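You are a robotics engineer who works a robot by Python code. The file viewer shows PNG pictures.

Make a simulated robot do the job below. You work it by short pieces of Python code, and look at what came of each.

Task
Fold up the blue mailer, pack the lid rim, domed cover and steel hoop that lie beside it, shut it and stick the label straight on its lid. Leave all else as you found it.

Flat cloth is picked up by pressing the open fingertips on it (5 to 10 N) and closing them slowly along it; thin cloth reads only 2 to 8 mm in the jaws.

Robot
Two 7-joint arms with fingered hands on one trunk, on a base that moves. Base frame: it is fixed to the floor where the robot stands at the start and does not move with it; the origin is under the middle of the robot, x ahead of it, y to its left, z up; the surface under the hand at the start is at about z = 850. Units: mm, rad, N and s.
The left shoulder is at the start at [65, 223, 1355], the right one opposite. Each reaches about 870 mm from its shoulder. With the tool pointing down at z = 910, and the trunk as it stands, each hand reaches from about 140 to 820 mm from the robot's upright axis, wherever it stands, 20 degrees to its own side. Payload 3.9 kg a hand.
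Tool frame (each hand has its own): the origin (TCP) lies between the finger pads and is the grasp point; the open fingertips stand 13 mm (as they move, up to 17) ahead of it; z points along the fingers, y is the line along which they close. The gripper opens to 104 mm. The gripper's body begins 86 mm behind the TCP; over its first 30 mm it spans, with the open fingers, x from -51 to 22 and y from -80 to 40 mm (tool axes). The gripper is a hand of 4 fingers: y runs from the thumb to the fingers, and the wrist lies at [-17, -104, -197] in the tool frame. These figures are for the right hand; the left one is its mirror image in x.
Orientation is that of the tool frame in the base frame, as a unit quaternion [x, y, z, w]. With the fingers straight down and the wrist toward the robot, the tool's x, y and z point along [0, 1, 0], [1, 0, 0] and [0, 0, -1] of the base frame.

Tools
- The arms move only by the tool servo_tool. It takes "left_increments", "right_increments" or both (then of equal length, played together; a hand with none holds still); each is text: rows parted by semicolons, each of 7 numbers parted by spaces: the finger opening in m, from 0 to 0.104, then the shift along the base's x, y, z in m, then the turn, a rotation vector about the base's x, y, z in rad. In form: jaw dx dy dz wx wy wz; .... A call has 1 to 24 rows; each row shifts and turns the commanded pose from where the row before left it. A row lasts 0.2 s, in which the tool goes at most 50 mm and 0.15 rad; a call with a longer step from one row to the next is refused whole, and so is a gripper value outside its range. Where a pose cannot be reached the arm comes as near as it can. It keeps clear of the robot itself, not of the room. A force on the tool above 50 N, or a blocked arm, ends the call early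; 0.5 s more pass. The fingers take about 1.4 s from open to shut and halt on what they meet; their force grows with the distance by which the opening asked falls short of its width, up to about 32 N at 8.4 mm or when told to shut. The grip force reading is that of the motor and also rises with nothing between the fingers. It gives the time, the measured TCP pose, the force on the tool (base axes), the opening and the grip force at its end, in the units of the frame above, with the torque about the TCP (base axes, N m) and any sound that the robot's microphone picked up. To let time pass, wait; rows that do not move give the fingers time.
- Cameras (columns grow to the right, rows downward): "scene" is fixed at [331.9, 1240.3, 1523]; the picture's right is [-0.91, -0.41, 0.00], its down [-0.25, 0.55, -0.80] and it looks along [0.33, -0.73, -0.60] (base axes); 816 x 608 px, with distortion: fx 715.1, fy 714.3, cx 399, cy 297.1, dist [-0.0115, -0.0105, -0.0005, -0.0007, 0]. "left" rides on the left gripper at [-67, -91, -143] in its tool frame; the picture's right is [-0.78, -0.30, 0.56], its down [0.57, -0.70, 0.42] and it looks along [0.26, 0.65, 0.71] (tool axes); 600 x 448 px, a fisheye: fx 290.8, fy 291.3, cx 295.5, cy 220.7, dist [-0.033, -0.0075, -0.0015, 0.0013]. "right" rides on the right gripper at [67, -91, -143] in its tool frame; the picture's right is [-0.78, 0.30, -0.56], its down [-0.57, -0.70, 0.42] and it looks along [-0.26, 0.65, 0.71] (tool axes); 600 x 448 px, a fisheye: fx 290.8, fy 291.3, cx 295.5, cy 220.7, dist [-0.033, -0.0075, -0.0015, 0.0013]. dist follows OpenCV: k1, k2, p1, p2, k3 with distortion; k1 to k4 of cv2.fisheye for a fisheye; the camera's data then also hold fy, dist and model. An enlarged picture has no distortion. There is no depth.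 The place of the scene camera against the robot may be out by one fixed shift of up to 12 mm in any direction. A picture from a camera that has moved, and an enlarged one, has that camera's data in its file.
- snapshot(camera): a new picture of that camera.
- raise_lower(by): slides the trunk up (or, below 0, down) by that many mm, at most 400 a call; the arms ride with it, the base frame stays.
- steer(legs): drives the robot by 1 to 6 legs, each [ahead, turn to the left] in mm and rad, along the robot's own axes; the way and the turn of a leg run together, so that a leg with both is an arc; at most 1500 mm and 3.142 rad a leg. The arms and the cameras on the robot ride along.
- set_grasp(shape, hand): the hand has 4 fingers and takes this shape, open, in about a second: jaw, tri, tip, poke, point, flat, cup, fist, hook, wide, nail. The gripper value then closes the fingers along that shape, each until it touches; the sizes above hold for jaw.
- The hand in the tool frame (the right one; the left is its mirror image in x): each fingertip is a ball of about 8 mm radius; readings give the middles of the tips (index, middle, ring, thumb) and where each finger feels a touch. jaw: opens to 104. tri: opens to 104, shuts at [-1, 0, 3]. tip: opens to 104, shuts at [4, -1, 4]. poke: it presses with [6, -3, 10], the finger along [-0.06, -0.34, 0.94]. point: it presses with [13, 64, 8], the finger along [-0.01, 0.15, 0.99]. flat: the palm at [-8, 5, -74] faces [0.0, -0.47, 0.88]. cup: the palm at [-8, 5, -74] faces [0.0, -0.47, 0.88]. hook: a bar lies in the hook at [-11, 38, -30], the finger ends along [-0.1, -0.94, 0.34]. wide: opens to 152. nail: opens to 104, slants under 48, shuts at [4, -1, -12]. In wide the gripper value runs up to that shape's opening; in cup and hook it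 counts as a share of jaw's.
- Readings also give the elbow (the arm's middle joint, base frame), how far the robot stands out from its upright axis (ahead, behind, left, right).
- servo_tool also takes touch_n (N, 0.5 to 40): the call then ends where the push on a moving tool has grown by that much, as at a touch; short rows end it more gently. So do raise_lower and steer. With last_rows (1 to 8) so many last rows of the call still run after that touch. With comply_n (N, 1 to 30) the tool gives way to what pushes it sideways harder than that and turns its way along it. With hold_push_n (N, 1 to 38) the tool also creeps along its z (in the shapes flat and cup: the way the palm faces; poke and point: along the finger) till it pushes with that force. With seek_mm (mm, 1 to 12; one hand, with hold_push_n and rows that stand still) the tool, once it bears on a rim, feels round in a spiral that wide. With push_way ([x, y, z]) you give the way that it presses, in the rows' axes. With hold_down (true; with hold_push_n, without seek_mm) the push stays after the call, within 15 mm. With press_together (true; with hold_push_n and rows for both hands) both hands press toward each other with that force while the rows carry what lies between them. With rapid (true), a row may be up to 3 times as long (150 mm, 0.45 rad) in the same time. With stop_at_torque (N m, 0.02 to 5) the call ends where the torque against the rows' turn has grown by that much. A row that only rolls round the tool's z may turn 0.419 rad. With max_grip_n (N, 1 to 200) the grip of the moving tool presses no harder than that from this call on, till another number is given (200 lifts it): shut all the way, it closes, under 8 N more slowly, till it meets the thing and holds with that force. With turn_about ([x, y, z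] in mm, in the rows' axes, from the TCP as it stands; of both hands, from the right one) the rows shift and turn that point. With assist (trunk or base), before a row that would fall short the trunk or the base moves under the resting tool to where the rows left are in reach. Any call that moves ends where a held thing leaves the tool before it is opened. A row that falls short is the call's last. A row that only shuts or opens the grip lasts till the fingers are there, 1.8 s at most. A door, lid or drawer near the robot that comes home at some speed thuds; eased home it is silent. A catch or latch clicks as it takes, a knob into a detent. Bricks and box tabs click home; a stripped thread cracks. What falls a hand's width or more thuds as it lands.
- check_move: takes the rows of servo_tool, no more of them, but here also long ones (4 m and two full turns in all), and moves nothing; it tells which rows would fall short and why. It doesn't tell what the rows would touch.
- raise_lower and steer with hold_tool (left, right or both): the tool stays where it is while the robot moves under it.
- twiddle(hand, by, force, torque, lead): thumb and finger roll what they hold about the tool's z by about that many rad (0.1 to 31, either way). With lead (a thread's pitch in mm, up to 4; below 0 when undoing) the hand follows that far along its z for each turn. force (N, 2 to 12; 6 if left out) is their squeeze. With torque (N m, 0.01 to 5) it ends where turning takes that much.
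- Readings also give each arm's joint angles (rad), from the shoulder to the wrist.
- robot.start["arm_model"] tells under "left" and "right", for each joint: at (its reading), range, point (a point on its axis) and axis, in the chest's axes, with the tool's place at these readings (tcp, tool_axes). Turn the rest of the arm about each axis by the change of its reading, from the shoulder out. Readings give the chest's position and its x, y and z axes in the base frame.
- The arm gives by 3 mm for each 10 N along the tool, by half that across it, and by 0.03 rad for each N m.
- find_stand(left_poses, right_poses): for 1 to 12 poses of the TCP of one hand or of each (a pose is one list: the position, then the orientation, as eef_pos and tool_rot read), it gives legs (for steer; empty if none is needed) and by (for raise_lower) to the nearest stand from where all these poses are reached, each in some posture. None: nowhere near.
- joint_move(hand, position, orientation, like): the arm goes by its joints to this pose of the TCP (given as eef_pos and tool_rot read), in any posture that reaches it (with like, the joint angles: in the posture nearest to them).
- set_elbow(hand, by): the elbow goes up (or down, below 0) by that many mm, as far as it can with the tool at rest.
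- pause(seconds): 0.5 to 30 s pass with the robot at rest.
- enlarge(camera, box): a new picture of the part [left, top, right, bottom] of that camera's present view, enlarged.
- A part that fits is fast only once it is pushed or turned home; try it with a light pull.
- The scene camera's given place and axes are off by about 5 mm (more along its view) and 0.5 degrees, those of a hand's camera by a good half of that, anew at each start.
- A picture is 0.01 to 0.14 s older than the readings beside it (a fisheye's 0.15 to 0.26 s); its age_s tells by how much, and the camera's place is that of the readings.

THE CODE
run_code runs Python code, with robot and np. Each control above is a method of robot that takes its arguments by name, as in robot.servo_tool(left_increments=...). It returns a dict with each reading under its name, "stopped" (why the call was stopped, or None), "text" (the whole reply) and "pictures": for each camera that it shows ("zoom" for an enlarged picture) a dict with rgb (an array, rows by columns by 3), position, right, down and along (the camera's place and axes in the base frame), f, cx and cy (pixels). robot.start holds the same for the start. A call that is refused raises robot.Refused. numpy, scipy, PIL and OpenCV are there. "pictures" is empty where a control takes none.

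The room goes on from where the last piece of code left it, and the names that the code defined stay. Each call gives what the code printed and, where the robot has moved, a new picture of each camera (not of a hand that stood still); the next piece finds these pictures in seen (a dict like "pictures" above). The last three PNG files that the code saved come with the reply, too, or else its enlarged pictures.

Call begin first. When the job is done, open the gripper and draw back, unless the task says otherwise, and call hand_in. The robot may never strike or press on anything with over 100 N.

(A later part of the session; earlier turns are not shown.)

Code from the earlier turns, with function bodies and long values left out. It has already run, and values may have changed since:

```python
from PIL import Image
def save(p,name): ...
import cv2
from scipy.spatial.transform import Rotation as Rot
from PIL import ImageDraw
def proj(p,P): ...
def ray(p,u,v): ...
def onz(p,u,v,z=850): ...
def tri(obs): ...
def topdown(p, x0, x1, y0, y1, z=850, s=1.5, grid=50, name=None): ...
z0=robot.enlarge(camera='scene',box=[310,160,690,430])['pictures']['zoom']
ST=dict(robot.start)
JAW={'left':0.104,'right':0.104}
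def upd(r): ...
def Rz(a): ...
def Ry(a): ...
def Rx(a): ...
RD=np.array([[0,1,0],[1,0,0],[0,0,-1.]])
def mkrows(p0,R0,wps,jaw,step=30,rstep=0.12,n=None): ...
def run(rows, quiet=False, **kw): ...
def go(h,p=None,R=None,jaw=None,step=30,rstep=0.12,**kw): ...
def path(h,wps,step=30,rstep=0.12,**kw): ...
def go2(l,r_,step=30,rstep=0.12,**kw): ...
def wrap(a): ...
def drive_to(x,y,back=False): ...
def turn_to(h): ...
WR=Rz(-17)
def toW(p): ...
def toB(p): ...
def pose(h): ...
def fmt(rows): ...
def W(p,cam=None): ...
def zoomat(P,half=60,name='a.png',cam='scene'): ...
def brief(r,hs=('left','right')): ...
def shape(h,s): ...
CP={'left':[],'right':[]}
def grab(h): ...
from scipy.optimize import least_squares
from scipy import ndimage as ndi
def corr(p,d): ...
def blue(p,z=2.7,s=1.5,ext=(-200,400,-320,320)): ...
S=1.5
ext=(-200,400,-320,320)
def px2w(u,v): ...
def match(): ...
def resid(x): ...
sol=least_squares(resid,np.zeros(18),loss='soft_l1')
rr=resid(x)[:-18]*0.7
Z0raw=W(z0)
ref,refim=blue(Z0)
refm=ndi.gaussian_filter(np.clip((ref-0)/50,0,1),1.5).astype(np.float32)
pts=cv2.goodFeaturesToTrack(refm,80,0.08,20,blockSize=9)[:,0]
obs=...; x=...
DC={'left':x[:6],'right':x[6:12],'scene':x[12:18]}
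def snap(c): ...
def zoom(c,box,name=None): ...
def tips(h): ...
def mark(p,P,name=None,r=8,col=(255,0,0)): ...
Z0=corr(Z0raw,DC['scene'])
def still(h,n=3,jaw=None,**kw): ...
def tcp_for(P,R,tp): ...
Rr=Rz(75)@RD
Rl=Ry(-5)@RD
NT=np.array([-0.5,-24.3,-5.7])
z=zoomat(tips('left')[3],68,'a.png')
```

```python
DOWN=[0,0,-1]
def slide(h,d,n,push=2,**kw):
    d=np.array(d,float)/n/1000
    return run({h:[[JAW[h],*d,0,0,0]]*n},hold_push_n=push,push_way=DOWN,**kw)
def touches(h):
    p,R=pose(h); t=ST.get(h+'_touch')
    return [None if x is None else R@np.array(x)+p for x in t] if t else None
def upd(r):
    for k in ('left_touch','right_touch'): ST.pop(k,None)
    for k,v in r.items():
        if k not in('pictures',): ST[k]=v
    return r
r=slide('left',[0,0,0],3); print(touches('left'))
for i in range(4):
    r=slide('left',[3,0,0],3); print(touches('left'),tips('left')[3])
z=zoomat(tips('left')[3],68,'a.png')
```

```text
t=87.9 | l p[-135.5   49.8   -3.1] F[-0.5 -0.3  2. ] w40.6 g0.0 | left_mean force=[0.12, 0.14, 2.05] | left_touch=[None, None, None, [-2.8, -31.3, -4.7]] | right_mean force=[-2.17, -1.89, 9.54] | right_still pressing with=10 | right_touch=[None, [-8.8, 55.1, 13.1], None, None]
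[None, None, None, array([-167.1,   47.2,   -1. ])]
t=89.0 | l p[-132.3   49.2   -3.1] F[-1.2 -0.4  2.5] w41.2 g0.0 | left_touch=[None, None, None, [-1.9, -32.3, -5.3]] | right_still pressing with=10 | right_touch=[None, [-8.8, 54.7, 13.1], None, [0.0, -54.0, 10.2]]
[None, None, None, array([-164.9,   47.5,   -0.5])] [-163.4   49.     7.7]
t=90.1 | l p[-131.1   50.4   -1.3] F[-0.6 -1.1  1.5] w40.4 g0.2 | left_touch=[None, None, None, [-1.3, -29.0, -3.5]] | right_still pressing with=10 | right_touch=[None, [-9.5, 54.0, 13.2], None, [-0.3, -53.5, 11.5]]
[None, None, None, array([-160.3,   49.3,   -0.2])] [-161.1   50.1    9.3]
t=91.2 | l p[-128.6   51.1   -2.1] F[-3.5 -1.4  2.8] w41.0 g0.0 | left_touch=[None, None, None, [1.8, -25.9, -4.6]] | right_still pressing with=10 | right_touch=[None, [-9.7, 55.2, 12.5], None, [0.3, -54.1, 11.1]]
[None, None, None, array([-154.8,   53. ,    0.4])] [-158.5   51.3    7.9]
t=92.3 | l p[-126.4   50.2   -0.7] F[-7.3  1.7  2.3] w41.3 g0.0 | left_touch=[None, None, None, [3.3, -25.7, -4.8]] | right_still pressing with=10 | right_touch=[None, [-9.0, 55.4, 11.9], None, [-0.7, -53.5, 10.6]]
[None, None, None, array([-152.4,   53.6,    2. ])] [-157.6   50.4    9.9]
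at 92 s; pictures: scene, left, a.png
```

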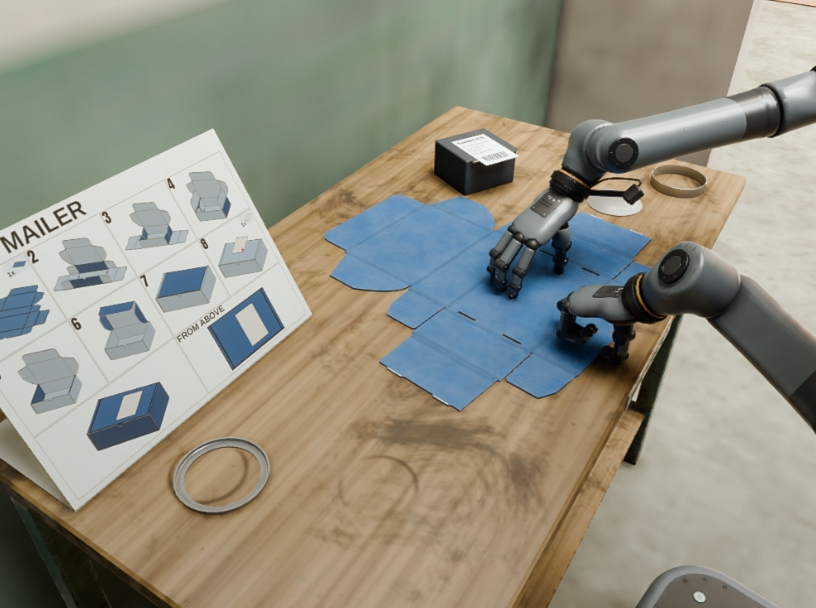

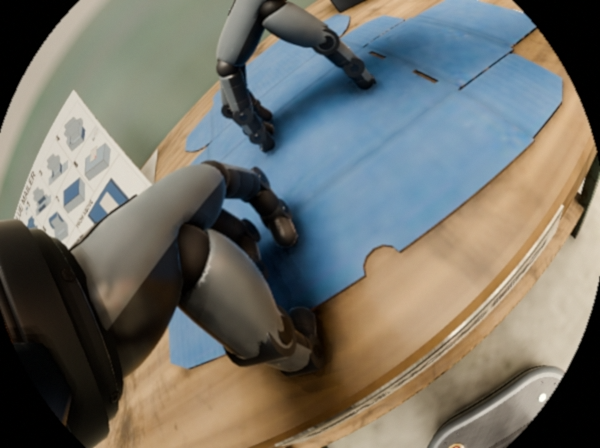

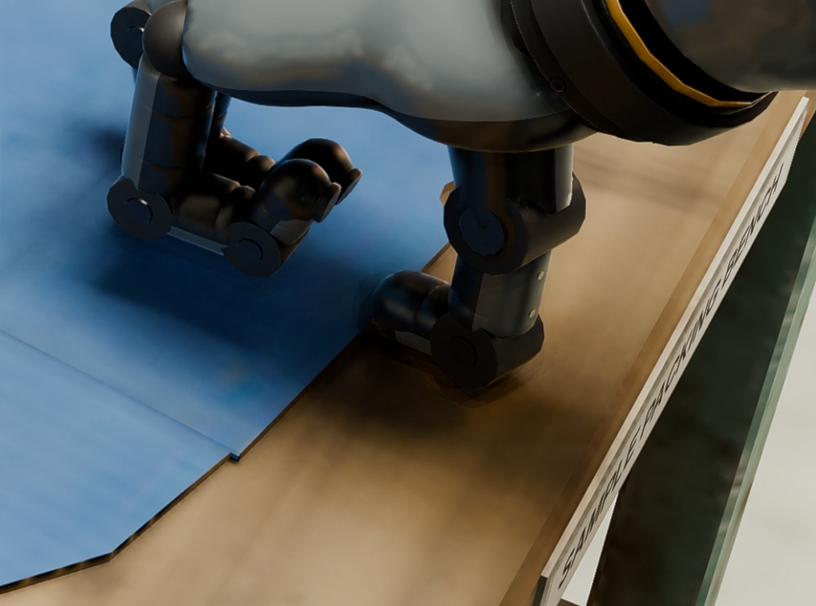

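```python
def rel(h,d,n,rv=(0,0,0),**kw):
    d=np.array(d,float)/n/1000; rv=np.radians(np.array(rv,float))/n
    return run({h:[[JAW[h],*d,*rv]]*n},**kw)
r=rel('left',[0.5,0,5],3); print(touches('left'))
r=rel('left',[1,0,7],3); print(touches('left'))
z=zoomat(tips('left')[3],68,'a.png')
```

```text
t=93.4 | l p[-126.8   51.1    1.9] F[-5.8  1.5 -1.1] w40.8 g0.0 | left_touch=[None, None, None, [4.5, -23.1, -5.2]] | right_still pressing with=10 | right_touch=[None, [-8.4, 56.7, 12.7], None, [-0.3, -53.3, 11.4]]
[None, None, None, array([-150.2,   55.6,    5.3])]
t=94.5 | l p[-122.9   50.7    9.9] F[-0.6 -0.2  0.3] w40.2 g0.1 | right_still pressing with=10 | right_touch=[None, [-9.3, 53.4, 13.5], None, [0.6, -53.1, 10.7]]
None
at 95 s; pictures: scene, left, a.png
```

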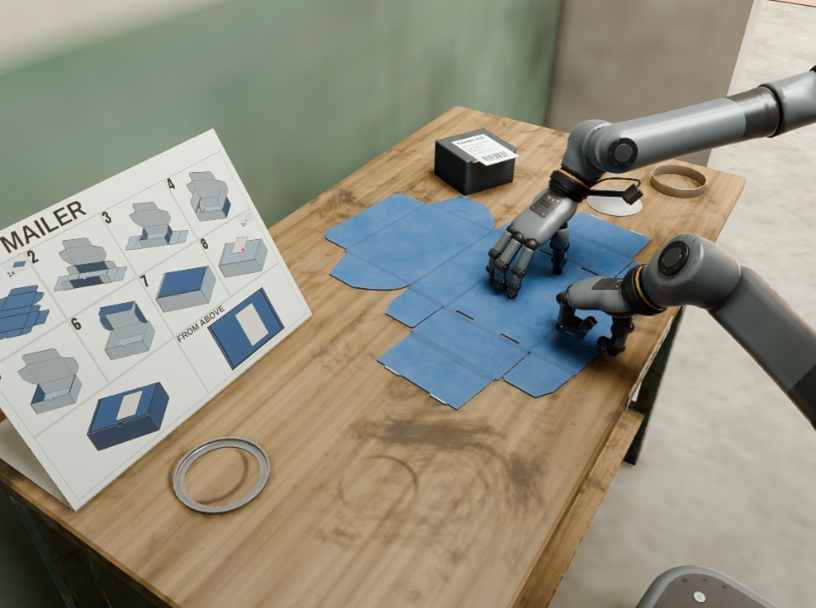

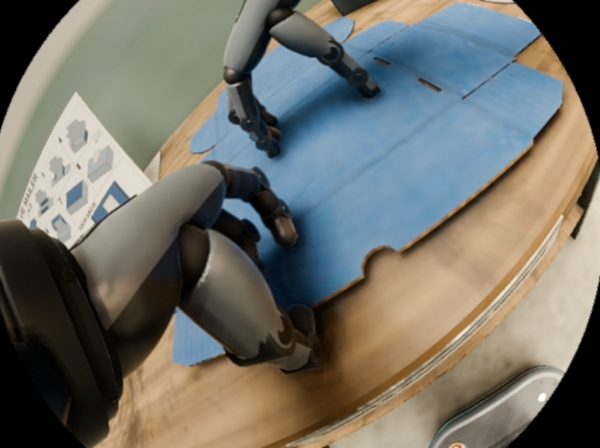

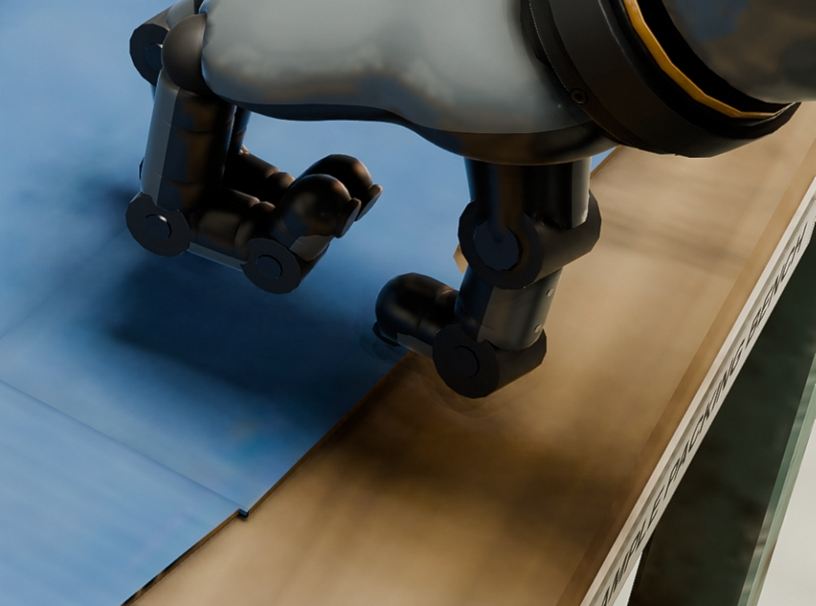

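```python
robot.pause(seconds=1)
a=zoom('left',[280,120,580,344],'a.png')
z=zoom('scene',[480,300,640,420],'b.png')
```

```text
at 96 s; pictures: scene, a.png, b.png
```

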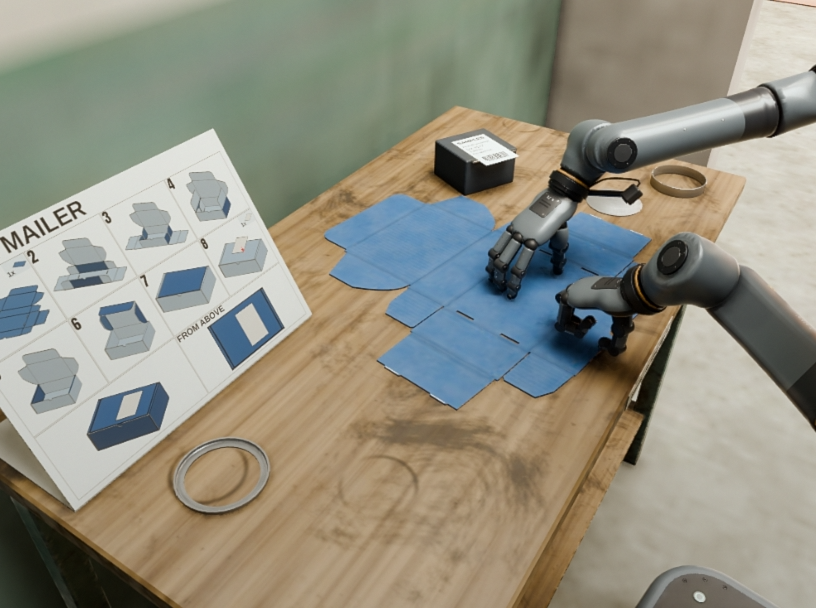

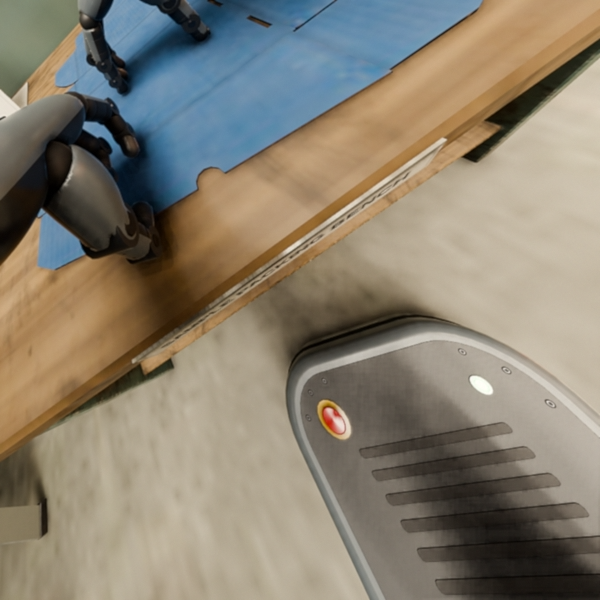

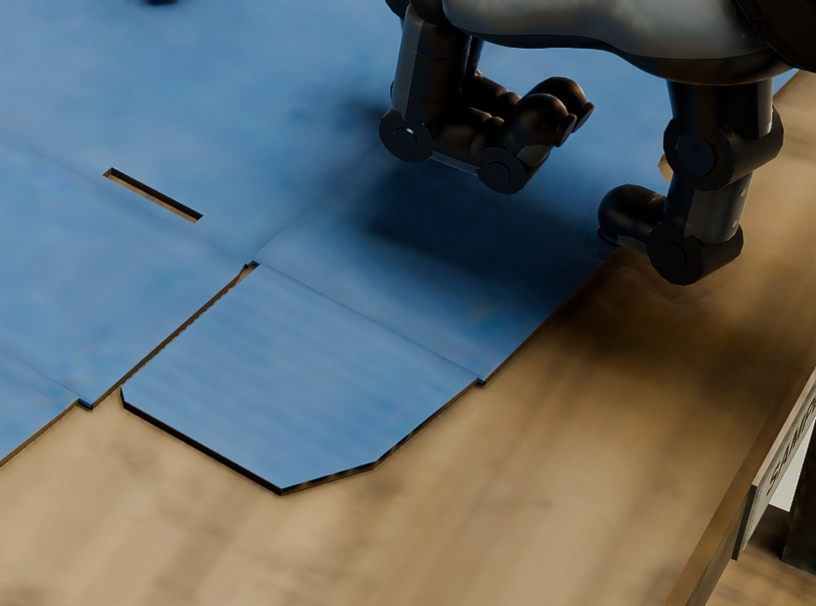

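```python
def T(R=np.eye(3),t=(0,0,0)):
    M=np.eye(4);M[:3,:3]=R;M[:3,3]=t;return M
def hinge(pt,yaw,ang):  # child frame: x = outward from hinge, z = inner face normal
    return T(Rz(yaw),pt)@T(Ry(-ang))
BOX=dict(x=-1.5,y=-3,yaw=-0.5)
ANG=dict(f=0,b=0,fl=0,fr=0,bl=0,br=0,l=0,r=0,l1=0,l2=0,r1=0,r2=0,lid=0,tk=0,dl=0,dr=0)
def frames(B=None,A=None):
    B=B or BOX; A={**ANG,**(A or {})}; F={}
    F['base']=T(Rz(B['yaw']),(B['x'],B['y'],2.7))
    F['f']=F['base']@hinge((-76,0,0),180,A['f']); F['b']=F['base']@hinge((76,0,0),0,A['b'])
    F['fl']=F['f']@hinge((0,-117,0),-90,A['fl']); F['fr']=F['f']@hinge((0,117,0),90,A['fr'])
    F['bl']=F['b']@hinge((0,117,0),90,A['bl']); F['br']=F['b']@hinge((0,-117,0),-90,A['br'])
    for s,sg in(('l',1),('r',-1)):
        F[s]=F['base']@hinge((0,sg*120,0),sg*90,A[s]); F[s+'1']=F[s]@hinge((73,0,0),0,A[s+'1']); F[s+'2']=F[s+'1']@hinge((8.5,0,0),0,A[s+'2'])
    F['lid']=F['b']@hinge((76.5,0,0),0,A['lid']); F['tk']=F['lid']@hinge((148,0,0),0,A['tk'])
    F['dl']=F['lid']@hinge((0,109,0),90,A['dl']); F['dr']=F['lid']@hinge((0,-109,0),-90,A['dr'])
    return F
ear=np.array([(0,3),(68,3),(70.5,6),(70.5,57),(45,70),(0,73)])
dust=np.array([(0,1),(15,5),(30,14),(48,35),(66,64),(66,117),(0,141)])
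POLY={'base':[(-76,-120),(76,-120),(76,120),(-76,120)],'f':[(0,-117),(75,-117),(75,-10),(66,-5),(66,5),(75,10),(75,117),(0,117)],'b':[(0,-117),(76.5,-117),(76.5,117),(0,117)],
 'fl':ear,'br':ear,'fr':ear*[1,-1],'bl':ear*[1,-1],'lid':[(0,-109),(148,-109),(148,109),(0,109)],'tk':[(0,-104.5),(52,-104.5),(65,-98),(70,-86),(70,86),(65,98),(52,104.5),(0,104.5)],
 'dl':dust*[1,-1],'dr':dust}
for s in 'lr':
    POLY[s]=[(0,-77),(73,-77),(73,77),(0,77)];POLY[s+'1']=[(0,-74),(8.5,-74),(8.5,74),(0,74)];POLY[s+'2']=[(0,-74),(73,-71),(73,71),(0,74)]
def pt(name,x,y,z=0,B=None,A=None): return (frames(B,A)[name]@np.array([x,y,z,1.]))[:3]
def overlay(p,name=None,B=None,A=None,only=None,showtips=False):
    I=Image.fromarray(p['rgb']);D=ImageDraw.Draw(I);F=frames(B,A)
    def line(M,poly,col):
        P=np.array([[a,b,0,1] for a,b in poly])@M.T
        for i in range(len(P)):
            Q=np.linspace(P[i,:3],P[(i+1)%len(P),:3],8)
            if ((Q-p['position'])@p['along']).min()<5: continue
            D.line([tuple(q) for q in proj(p,Q)],fill=col)
    for k,poly in POLY.items():
        if only and k not in only: continue
        line(F[k],poly,(255,40,40))
    for sx in(1,-1):
        for sy in(1,-1): line(F['base'],[(sx*25,sy*111.5),(sx*56,sy*111.5),(sx*56,sy*115.5),(sx*25,sy*115.5)],(255,255,0))
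    if name:I.save(name)
    return I
def fit(obs,free,B=None,A=None,commit=True):
    # obs: (picture,(u,v),panel,(x,y))
    B=dict(B or BOX);A={**ANG,**(A or {})}
    def un(x):
        b=dict(B);a=dict(A)
        for k,v in zip(free,x): (b if k in b else a)[k]=v
        return b,a
    def f(x):
        b,a=un(x);F=frames(b,a);o=[]
        for p,uv,n,xy in obs:
            P=(F[n]@np.array([xy[0],xy[1],xy[2] if len(xy)>2 else 0,1.]))[:3]; o+=list(np.cross(P-p['position'],ray(p,*uv)))
        return np.array(o)
    s=least_squares(f,[B[k] if k in B else A[k] for k in free]); b,a=un(s.x)
    print(dict(zip(free,np.round(s.x,1))),'res',np.linalg.norm(s.fun.reshape(-1,3),axis=1))
    if commit: BOX.update(b);ANG.update(a)
overlay(Z0,'a.png')
go('left',pose('left')[0]+[-10,0,60],quiet=True)
go('left',[60,330,90],RD,quiet=True)
z=zoom('scene',[310,160,690,430]); overlay(z,'b.png')
```

```text
at 100 s; pictures: scene, left, a.png, b.png
```

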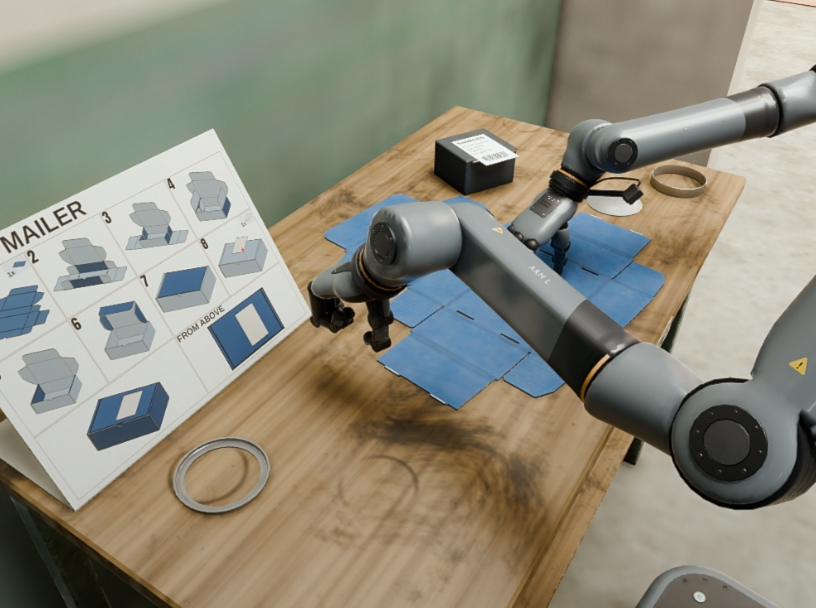

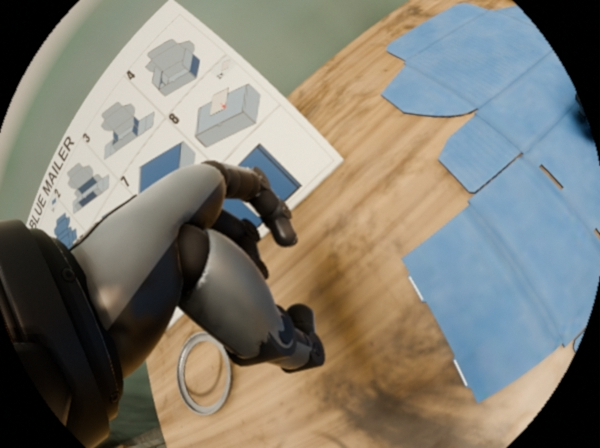

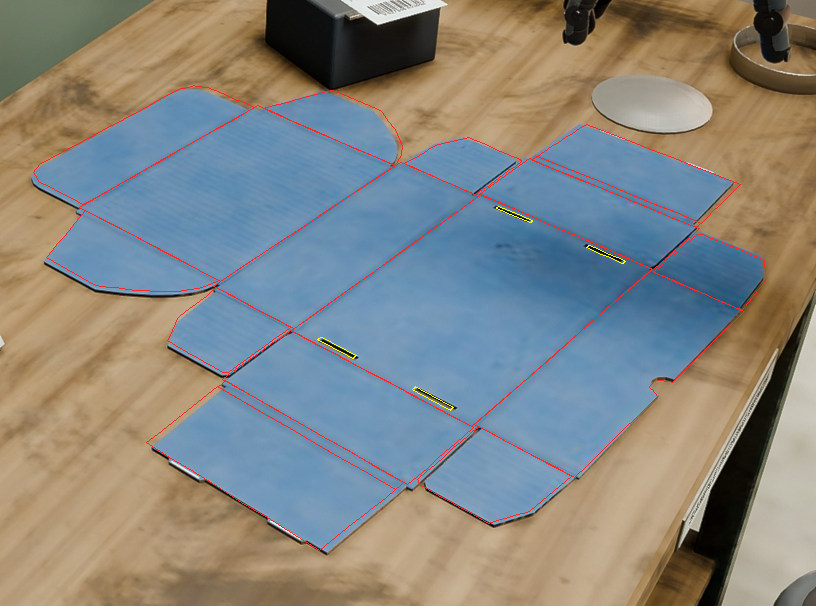

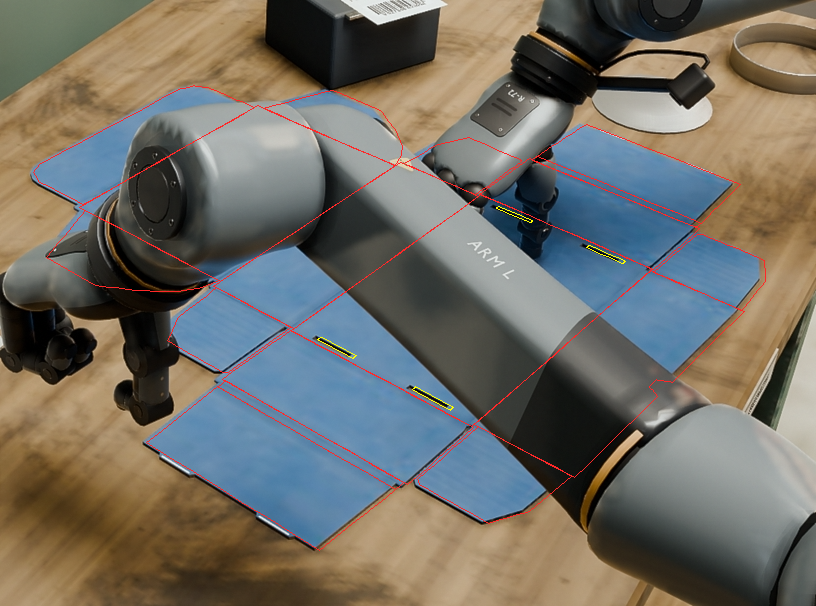

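```python
fit([(z,(143,443),'l2',(73,-71)),(z,(315,547),'l2',(73,71)),(z,(580,125),'r2',(73,71)),(z,(733,183),'r2',(73,-71))],['x','y','yaw'])
r=still('right',3,hold_push_n=22,hold_down=True)
Rl=Ry(7)@RD
NI=np.array([-10.2,22.0,-4.2])
E=pt('l2',50,-72); print(E)
go('left',tcp_for([E[0]+9,E[1],40],Rl,NI),Rl,jaw=0.04,quiet=True)
go('left',tcp_for([E[0]+9,E[1],8],Rl,NI),Rl,quiet=True)
r=go('left',tcp_for([E[0]+9,E[1],-5],Rl,NI),Rl,step=1.5,touch_n=2)
r=slide('left',[0,0,0],3,push=3); print(touches('left'),tips('left')[0])
for i in range(4):
    r=slide('left',[-3,0,0],3,push=3); print(touches('left'),tips('left')[0])
    if abs((np.array(r['left_wrist_force'])@WR)[0])>7: break
z=zoomat(tips('left')[0],68,'a.png')
```

```text
{'x': np.float64(2.3), 'y': np.float64(-1.6), 'yaw': np.float64(-0.2)} res [0.8 1.5 1.6 0.9]
t=100.9 | r p[ 11.9 -21.6  14.6] F[-0.8 -1.  21.2] w86.7 g0.5 | left_mean force=[0.02, -0.22, 0.38] | right_mean force=[-0.2, -0.86, 17.01] | right_still pressing with=22 | right_touch=[[11.6, 50.9, 11.8], [-9.8, 52.3, 11.6], None, [2.9, -59.7, 10.4]]
[ 75.2 249.6   2.7]
t=105.7 STOP:stopped in row 8 (left hand): the force on the tool changed by as much as was asked; the commanded pose now li | l p[ 62.7 259.1  -0.8] F[-0.5  0.3  2. ] w39.6 g0.0 | left_touch=[[-9.9, 28.1, -4.4], None, None, None] | right_still pressing with=22 | right_touch=[[12.6, 51.3, 10.7], [-8.4, 51.6, 10.5], None, [2.4, -60.6, 9.9]]
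t=106.5 | l p[ 62.8 259.1  -1.1] F[ 0.4 -0.5  2.7] w39.6 g0.1 | left_mean force=[0.36, -0.18, 1.87] | left_touch=[[-10.0, 26.8, -4.0], None, None, None] | right_mean force=[-0.3, -0.31, 21.69] | right_still pressing with=22 | right_touch=[[12.2, 51.2, 10.9], [-8.9, 50.9, 10.8], None, [3.3, -61.6, 10.2]]
[array([ 89.9, 249.1,  -0.3]), None, None, None] [ 90.9 248.6   8.2]
t=107.5 | l p[ 60.2 260.2  -0.5] F[0.2 0.5 3.3] w40.0 g0.1 | left_touch=[[-10.5, 27.3, -3.8], None, None, None] | right_still pressing with=22 | right_touch=[[12.2, 51.4, 10.7], [-9.4, 50.8, 11.4], None, [3.2, -61.0, 9.8]]
[array([ 87.7, 249.7,   0.1]), None, None, None] [ 88.3 249.7   8.9]
t=108.4 | l p[ 56.7 260.   -1.1] F[0.1 1.  2.5] w40.1 g0.1 | left_touch=[[-9.9, 28.2, -3.9], None, None, None] | right_still pressing with=22 | right_touch=[[12.0, 51.1, 10.4], [-9.1, 50.6, 11.2], None, [3.1, -61.1, 10.7]]
[array([ 85.1, 250.2,  -0.6]), None, None, None] [ 84.8 249.6   8.2]
t=109.3 | l p[ 53.6 261.4  -0.2] F[ 0.8 -0.1  4.1] w38.6 g0.1 | left_touch=[[-9.6, 25.6, -4.3], None, None, None] | right_still pressing with=22 | right_touch=[[11.6, 50.8, 11.1], [-9.6, 50.5, 11.3], None, [2.4, -60.6, 9.9]]
[array([ 79.6, 251.8,   1.1]), None, None, None] [ 80.2 251.5   7.5]
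t=110.3 | l p[ 51.5 260.5  -1.2] F[ 3.1 -0.6  2.3] w41.0 g0.0 | left_touch=[[-10.8, 25.1, -4.8], None, None, None] | right_still pressing with=22 | right_touch=[[11.6, 50.1, 10.9], [-8.8, 51.1, 10.8], None, [2.2, -61.8, 10.2]]
[array([ 77. , 249.8,   0.6]), None, None, None] [ 80.1 250.5   6.9]
at 110 s; pictures: scene, left, a.png
```

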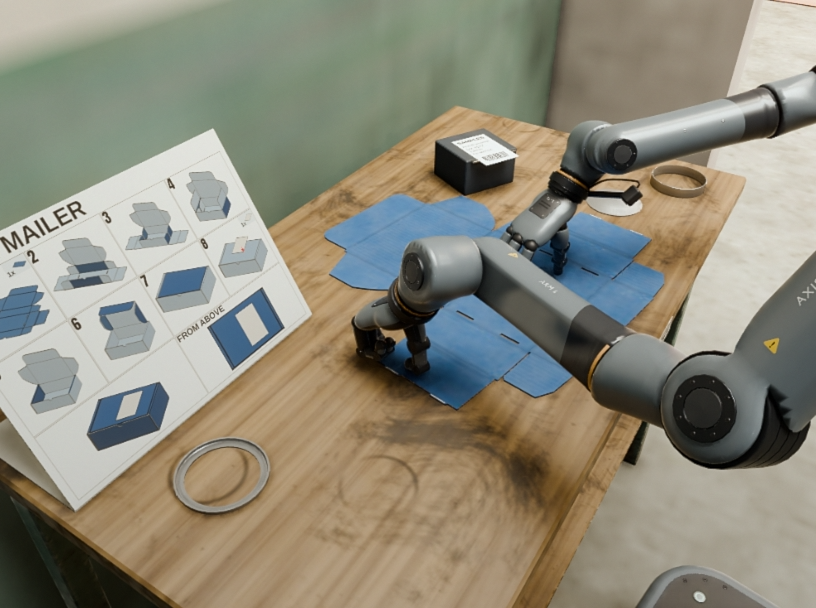

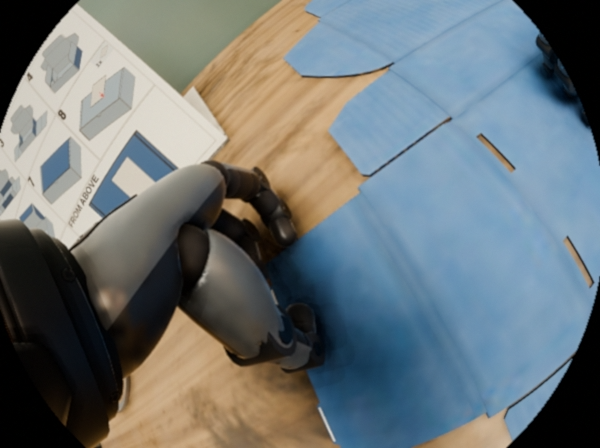

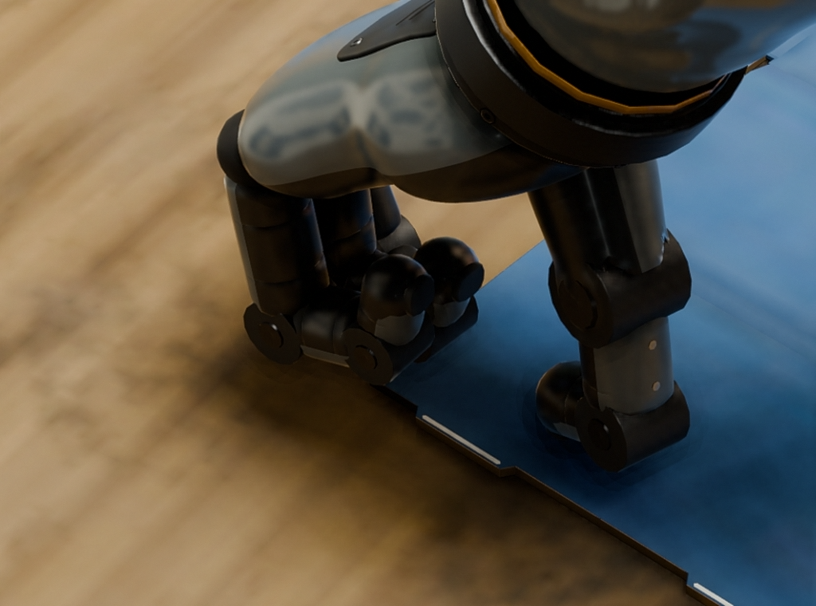

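```python
def pw(v): return [float(a) for a in WR@np.array(v,float)]
r=rel('left',[0,0,0],3,hold_push_n=5,push_way=pw([-1,0,0])); print(touches('left'),tips('left')[0])
for i in range(3):
    r=rel('left',[0,0,4],3,hold_push_n=5,push_way=pw([-1,0,0])); print(touches('left'),tips('left')[0])
    if not touches('left'): break
z=zoomat(tips('left')[0],68,'a.png')
```

```text
t=111.2 | l p[ 51.  260.5  -1.5] F[4.7 0.2 2.9] w41.8 g0.0 | left_mean force=[3.58, -0.98, 2.7] | left_touch=[[-12.0, 25.3, -4.7], None, None, None] | right_mean force=[-1.02, -0.27, 22.35] | right_still pressing with=22 | right_touch=[[12.5, 51.0, 11.3], [-9.3, 51.0, 9.9], None, [3.9, -60.9, 10.0]]
[array([ 76.7, 248.6,   0.1]), None, None, None] [ 79.7 250.5   6.5]
t=112.1 | l p[ 48.7 260.2   0.1] F[ 3.5 -0.2  0.5] w39.4 g0.1 | left_touch=[[-13.1, 22.0, -4.4], None, None, None] | right_still pressing with=22 | right_touch=[[12.3, 50.9, 11.1], [-9.4, 51.9, 11.3], None, [1.8, -60.3, 9.2]]
[array([ 71.2, 247.2,   1.8]), None, None, None] [ 76.3 250.3   8.4]
t=113.3 | l p[ 48.1 260.    4.9] F[ 4.   0.3 -0.1] w39.6 g0.0 | left_touch=[[-12.9, 21.7, -5.4], None, None, None] | right_still pressing with=22 | right_touch=[[12.1, 51.2, 10.6], [-9.1, 52.1, 11.6], None, [1.9, -61.3, 9.6]]
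[array([ 70.4, 247.3,   7.7]), None, None, None] [ 75.7 250.3  14. ]
t=114.3 | l p[ 46.9 260.3   8.1] F[ 3.2 -0.7  0.2] w40.0 g0.0 | left_touch=[[-12.5, 21.7, -4.6], None, None, None] | right_still pressing with=22 | right_touch=[[13.4, 50.8, 10.6], [-8.6, 52.5, 11.3], None, [2.5, -61.2, 9.6]]
[array([ 69.1, 247.9,  10.1]), None, None, None] [ 75.  250.9  17. ]
at 114 s; pictures: scene, left, a.png
```

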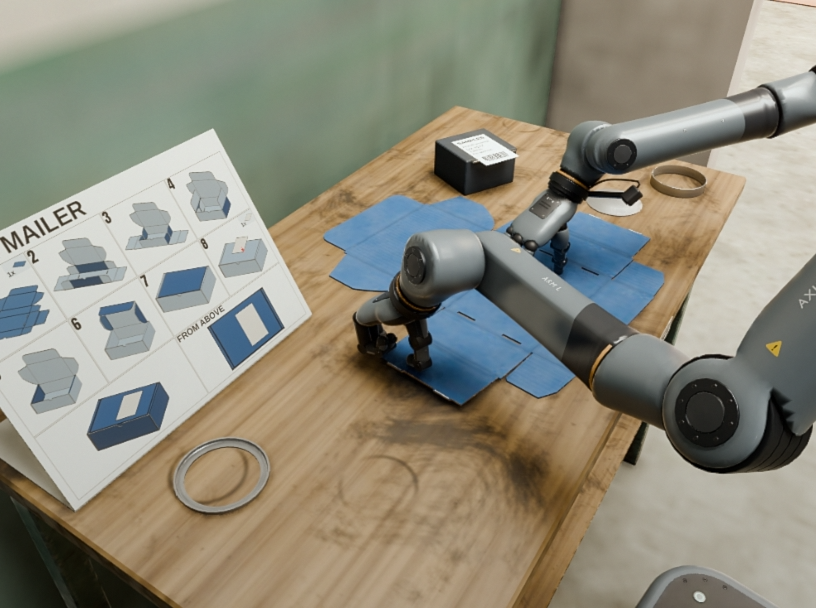

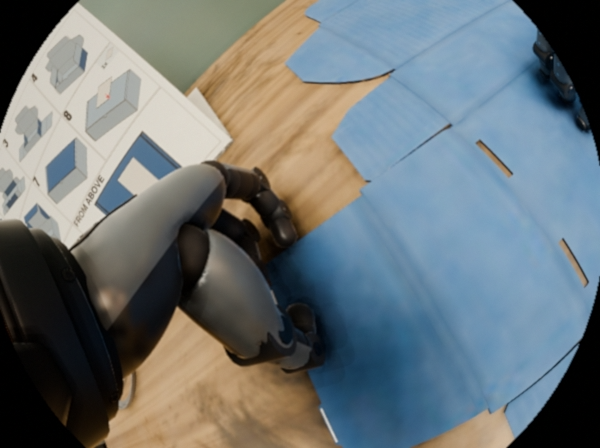

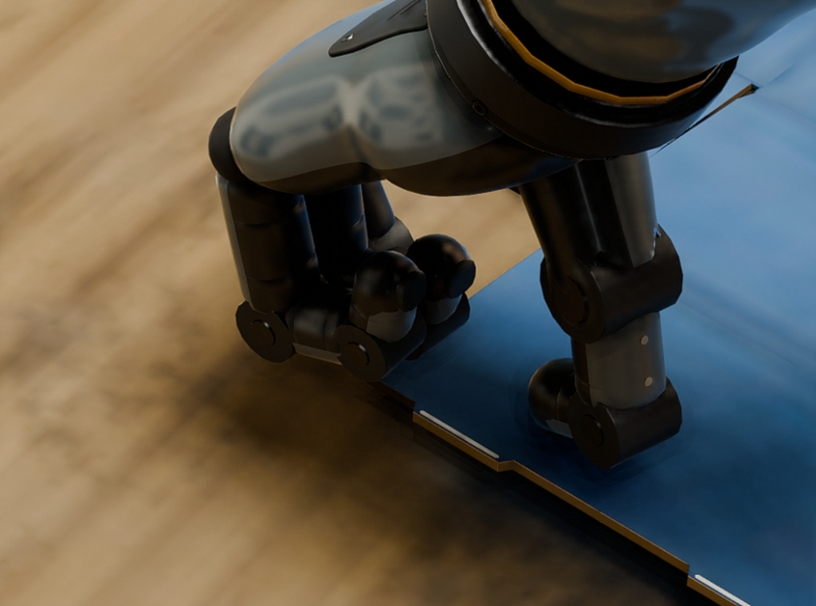

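```python
rel('left',[2,0,-5],2,quiet=True); rel('left',[8,0,0],2,quiet=True); rel('left',[0,0,50],2,quiet=True)
PARKL=([-250,400,40],Rz(10)@RD)
go('left',[-200,400,100],PARKL[1],quiet=True)
z=zoom('scene',[310,160,690,430]); overlay(z,'b.png')
```

```text
at 119 s; pictures: scene, left, b.png
```

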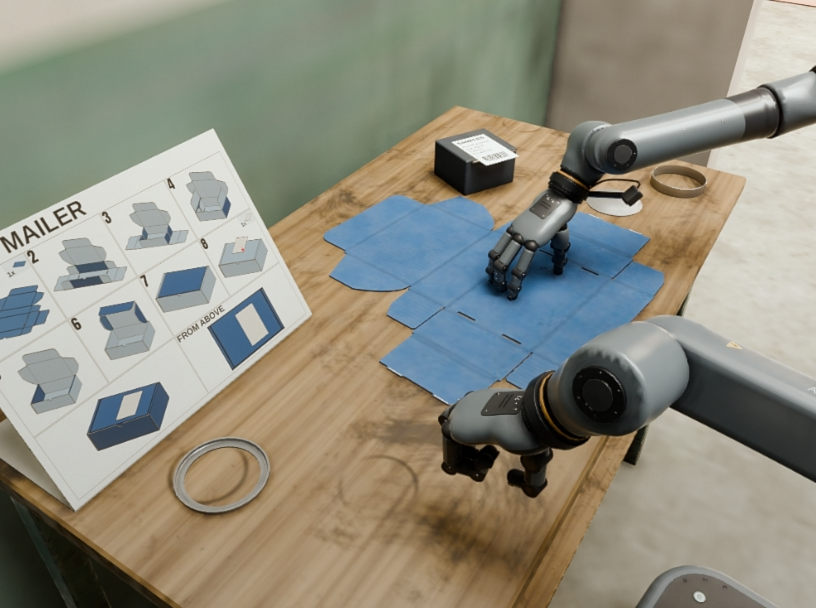

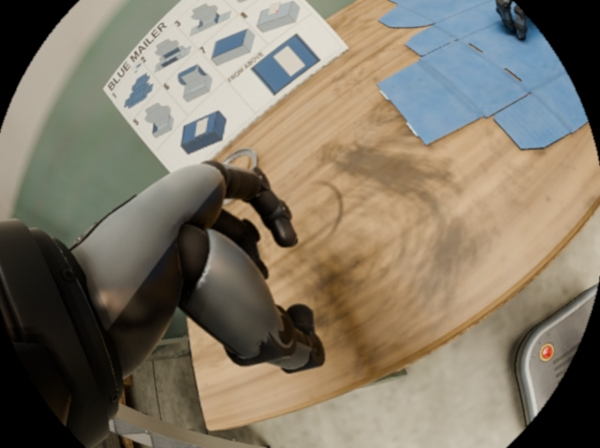

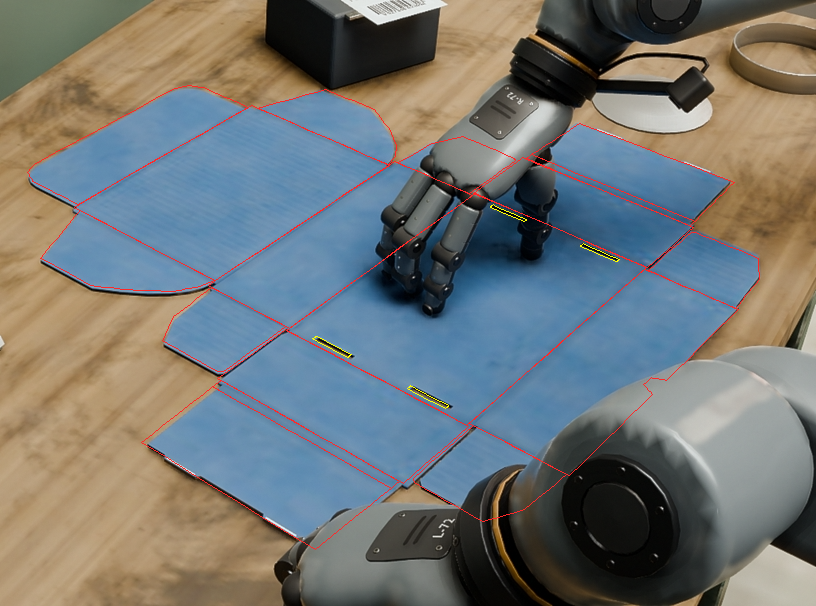

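```python
BOX.update(x=1.7,y=-1.6,yaw=0.2)
def Fw(h): return np.array(ST[h+'_wrist_force'])@WR
def brief(r,hs=('left','right')):
    s='t=%.1f'%r['t']
    if r.get('stopped'): s+=' STOP:'+str(r['stopped'])[:100]
    for h in hs:
        if h+'_eef_pos' in r:
            s+=' | %s p%s F%s w%.1f g%.1f'%(h[0],toW(r[h+'_eef_pos']),np.array(r.get(h+'_mean force',r[h+'_wrist_force']))@WR,r[h+'_grip_width'],r[h+'_finger_force'])
            t=touches(h)
            if t: s+=' touch '+' '.join('%s%s'%('IMRT'[i],x) for i,x in enumerate(t) if x is not None)
    known=('t','stopped','text','pictures','trunk travel left (down, up)','robot x, y, heading','stands out','chest position','chest axes')
    for k,v in r.items():
        if k in known or 'joints allow' in k or k.startswith('stopped'): continue
        if any(k==h+'_'+x for h in('left','right') for x in('eef_pos','tool_rot','wrist_force','wrist_torque','grip_width','finger_force','shape','fingertips','joint angles','elbow','touch','mean force')): continue
        s+=' | %s=%s'%(k.replace('still pressing with','hold'),v)
    ex=[l for l in r['text'].split('\n') if l and not any(l.startswith(k+':') for k in r)]
    if ex: s+=' || '+' / '.join(ex)
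    print(s)
Rl=Ry(-4.5)@RD
E=pt('f',75,-28); print(E)
go('left',tcp_for([E[0]-7,E[1],70],Rl,NT),Rl,jaw=0.04,quiet=True)
go('left',tcp_for([E[0]-7,E[1],7],Rl,NT),Rl,quiet=True)
r=go('left',tcp_for([E[0]-7,E[1],-5],Rl,NT),Rl,step=1.5,touch_n=2)
r=slide('left',[0,0,0],3,push=3)
for i in range(6):
    r=slide('left',[2.5,0,0],2,push=3)
    if Fw('left')[0]<-4: break
r=rel('left',[0,0,0],3,hold_push_n=7,push_way=pw([1,0,0]))
def arc(h,out,L,a0,a1,da=6,push=7,n=3):
    out=np.array(out,float); up=np.array([0,0,1.])
    P=lambda a: L*(np.cos(np.radians(a))*out+np.sin(np.radians(a))*up)
    a=a0
    while a<a1-1e-6:
        b=min(a+da,a1)
        r=rel(h,P(b)-P(a),n,hold_push_n=push,push_way=pw(-P((a+b)/2)/L))
        a=b
        if r['stopped'] or not touches(h): print('lost at',a); break
    return a
a=arc('left',[-1,0,0],75,0,12,da=4)
```

```text
[-149.4   25.9    2.7]
t=125.9 STOP:stopped in row 7 (left hand): the force on the tool changed by as much as was asked; the commanded p | l p[-130.2   26.4   -2.6] F[0.1 0.9 0.4] w40.5 g0.0 | right_hold=22
t=126.7 | l p[-130.5   26.1   -3. ] F[0.6 0.6 2.7] w41.1 g0.0 touch I[-108.7   12.3    2.6] T[-162.2   23.5   -0.3] | right_hold=22
t=127.5 | l p[-129.1   26.5   -2. ] F[-0.2 -0.4  2.4] w40.6 g0.0 touch T[-160.8   24.     0.4] | right_hold=22
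t=128.2 | l p[-128.7   26.4   -1.6] F[-1.2 -0.3  2.4] w40.6 g0.1 touch T[-160.    24.2    0.4] | right_hold=22
t=129.0 | l p[-125.5   26.6   -2.2] F[-5.2  0.8  5.2] w40.7 g0.0 touch T[-152.2   27.2    0.6] | right_hold=22
t=129.9 | l p[-125.3   26.8   -2.2] F[-5.8  0.8  4.5] w41.0 g0.2 touch T[-152.8   28.6    0.6] | right_hold=22
t=131.0 | l p[-125.1   26.6    0.5] F[-6.2  0.6 -0.2] w40.9 g0.1 touch T[-149.3   31.     3.3] | right_hold=22
t=132.0 | l p[-125.4   26.9    4. ] F[-8.9  1.1 -0.6] w40.2 g0.0 touch T[-148.8   32.6    7.5] | right_hold=22
t=133.2 | l p[-124.5   26.9    9.4] F[-7.5  1.5 -1.1] w40.1 g0.1 touch T[-147.5   32.2   13.3] | right_hold=22
at 133 s; pictures: scene, left
```

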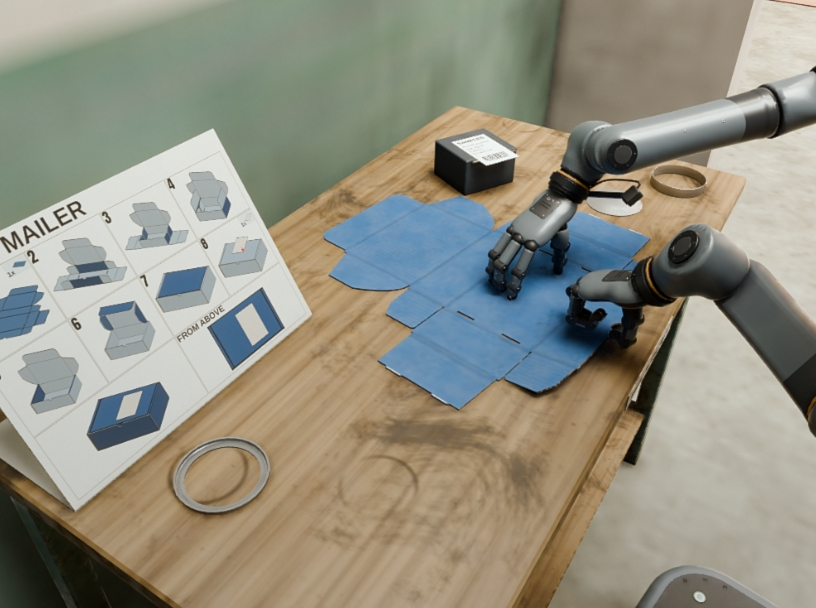

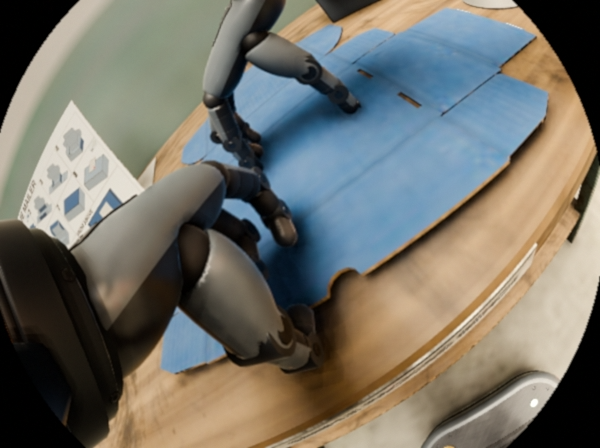

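```python
a=arc('left',[-1,0,0],75,9,57,da=6)
z=zoom('scene',[470,240,690,410],'a.png')
```

```text
t=134.3 | l p[-119.3   26.5   21.1] F[-0.2 -1.  -0.1] w39.7 g0.0 | right_hold=22
lost at 15
at 134 s; pictures: scene, left, a.png
```

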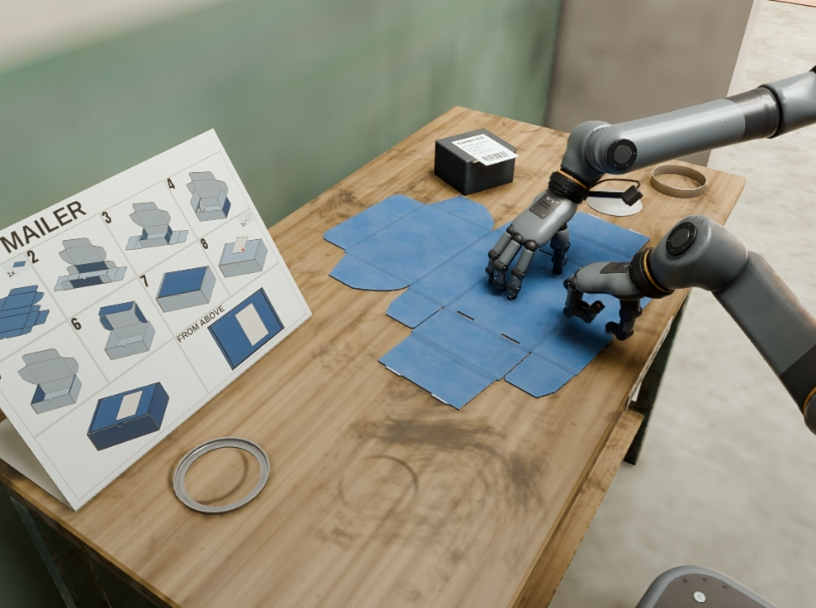

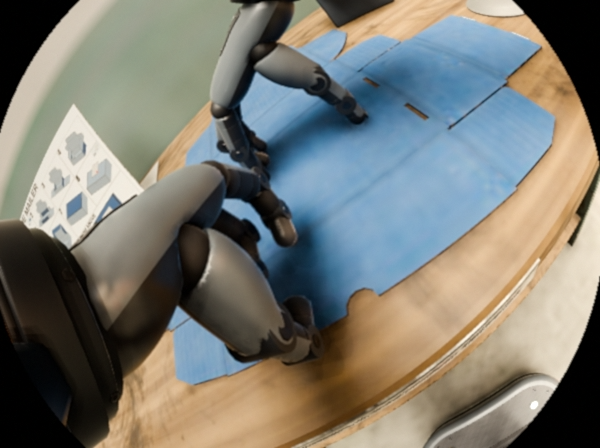

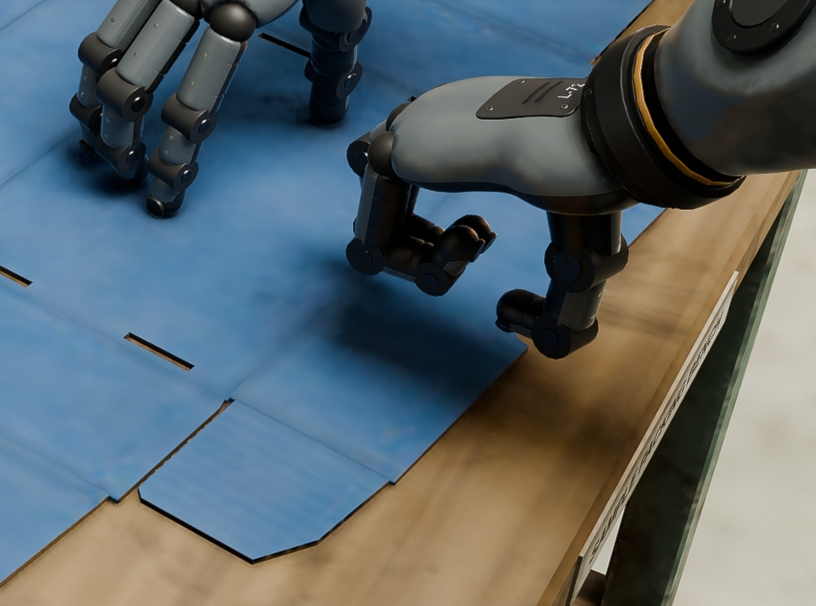

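```python
go('left',pose('left')[0]+[-20,0,60],quiet=True)
go('left',[-200,330,100],RD,quiet=True)
r=still('right',3,hold_push_n=8)
r=rel('right',[-80,0,0],12,hold_push_n=8)
r=still('right',3,hold_push_n=20,hold_down=True)
BOX['x']-=80
z=zoom('scene',[330,160,730,460]); overlay(z,'b.png')
```

```text
t=138.8 | r p[ 12.6 -24.5  14.1] F[ 0.2  0.3 14.2] w88.1 g0.6 touch M[36.  26.3  2.8] T[ -3.4 -79.    3.9]
t=141.7 | r p[-67.1 -24.2  13.7] F[3.8 0.  8.9] w88.9 g0.6 touch M[-43.3  28.7   2.6] T[-82.5 -78.6   3. ]
t=142.4 | r p[-66.6 -22.7  12.6] F[ 3.  -0.2 15.4] w88.4 g0.4 touch I[-64.2  30.7   2.4] M[-42.9  28.2   2.4] T[-82.7 -81.4   2.4] | right_hold=20
at 142 s; pictures: scene, right, left, b.png
```

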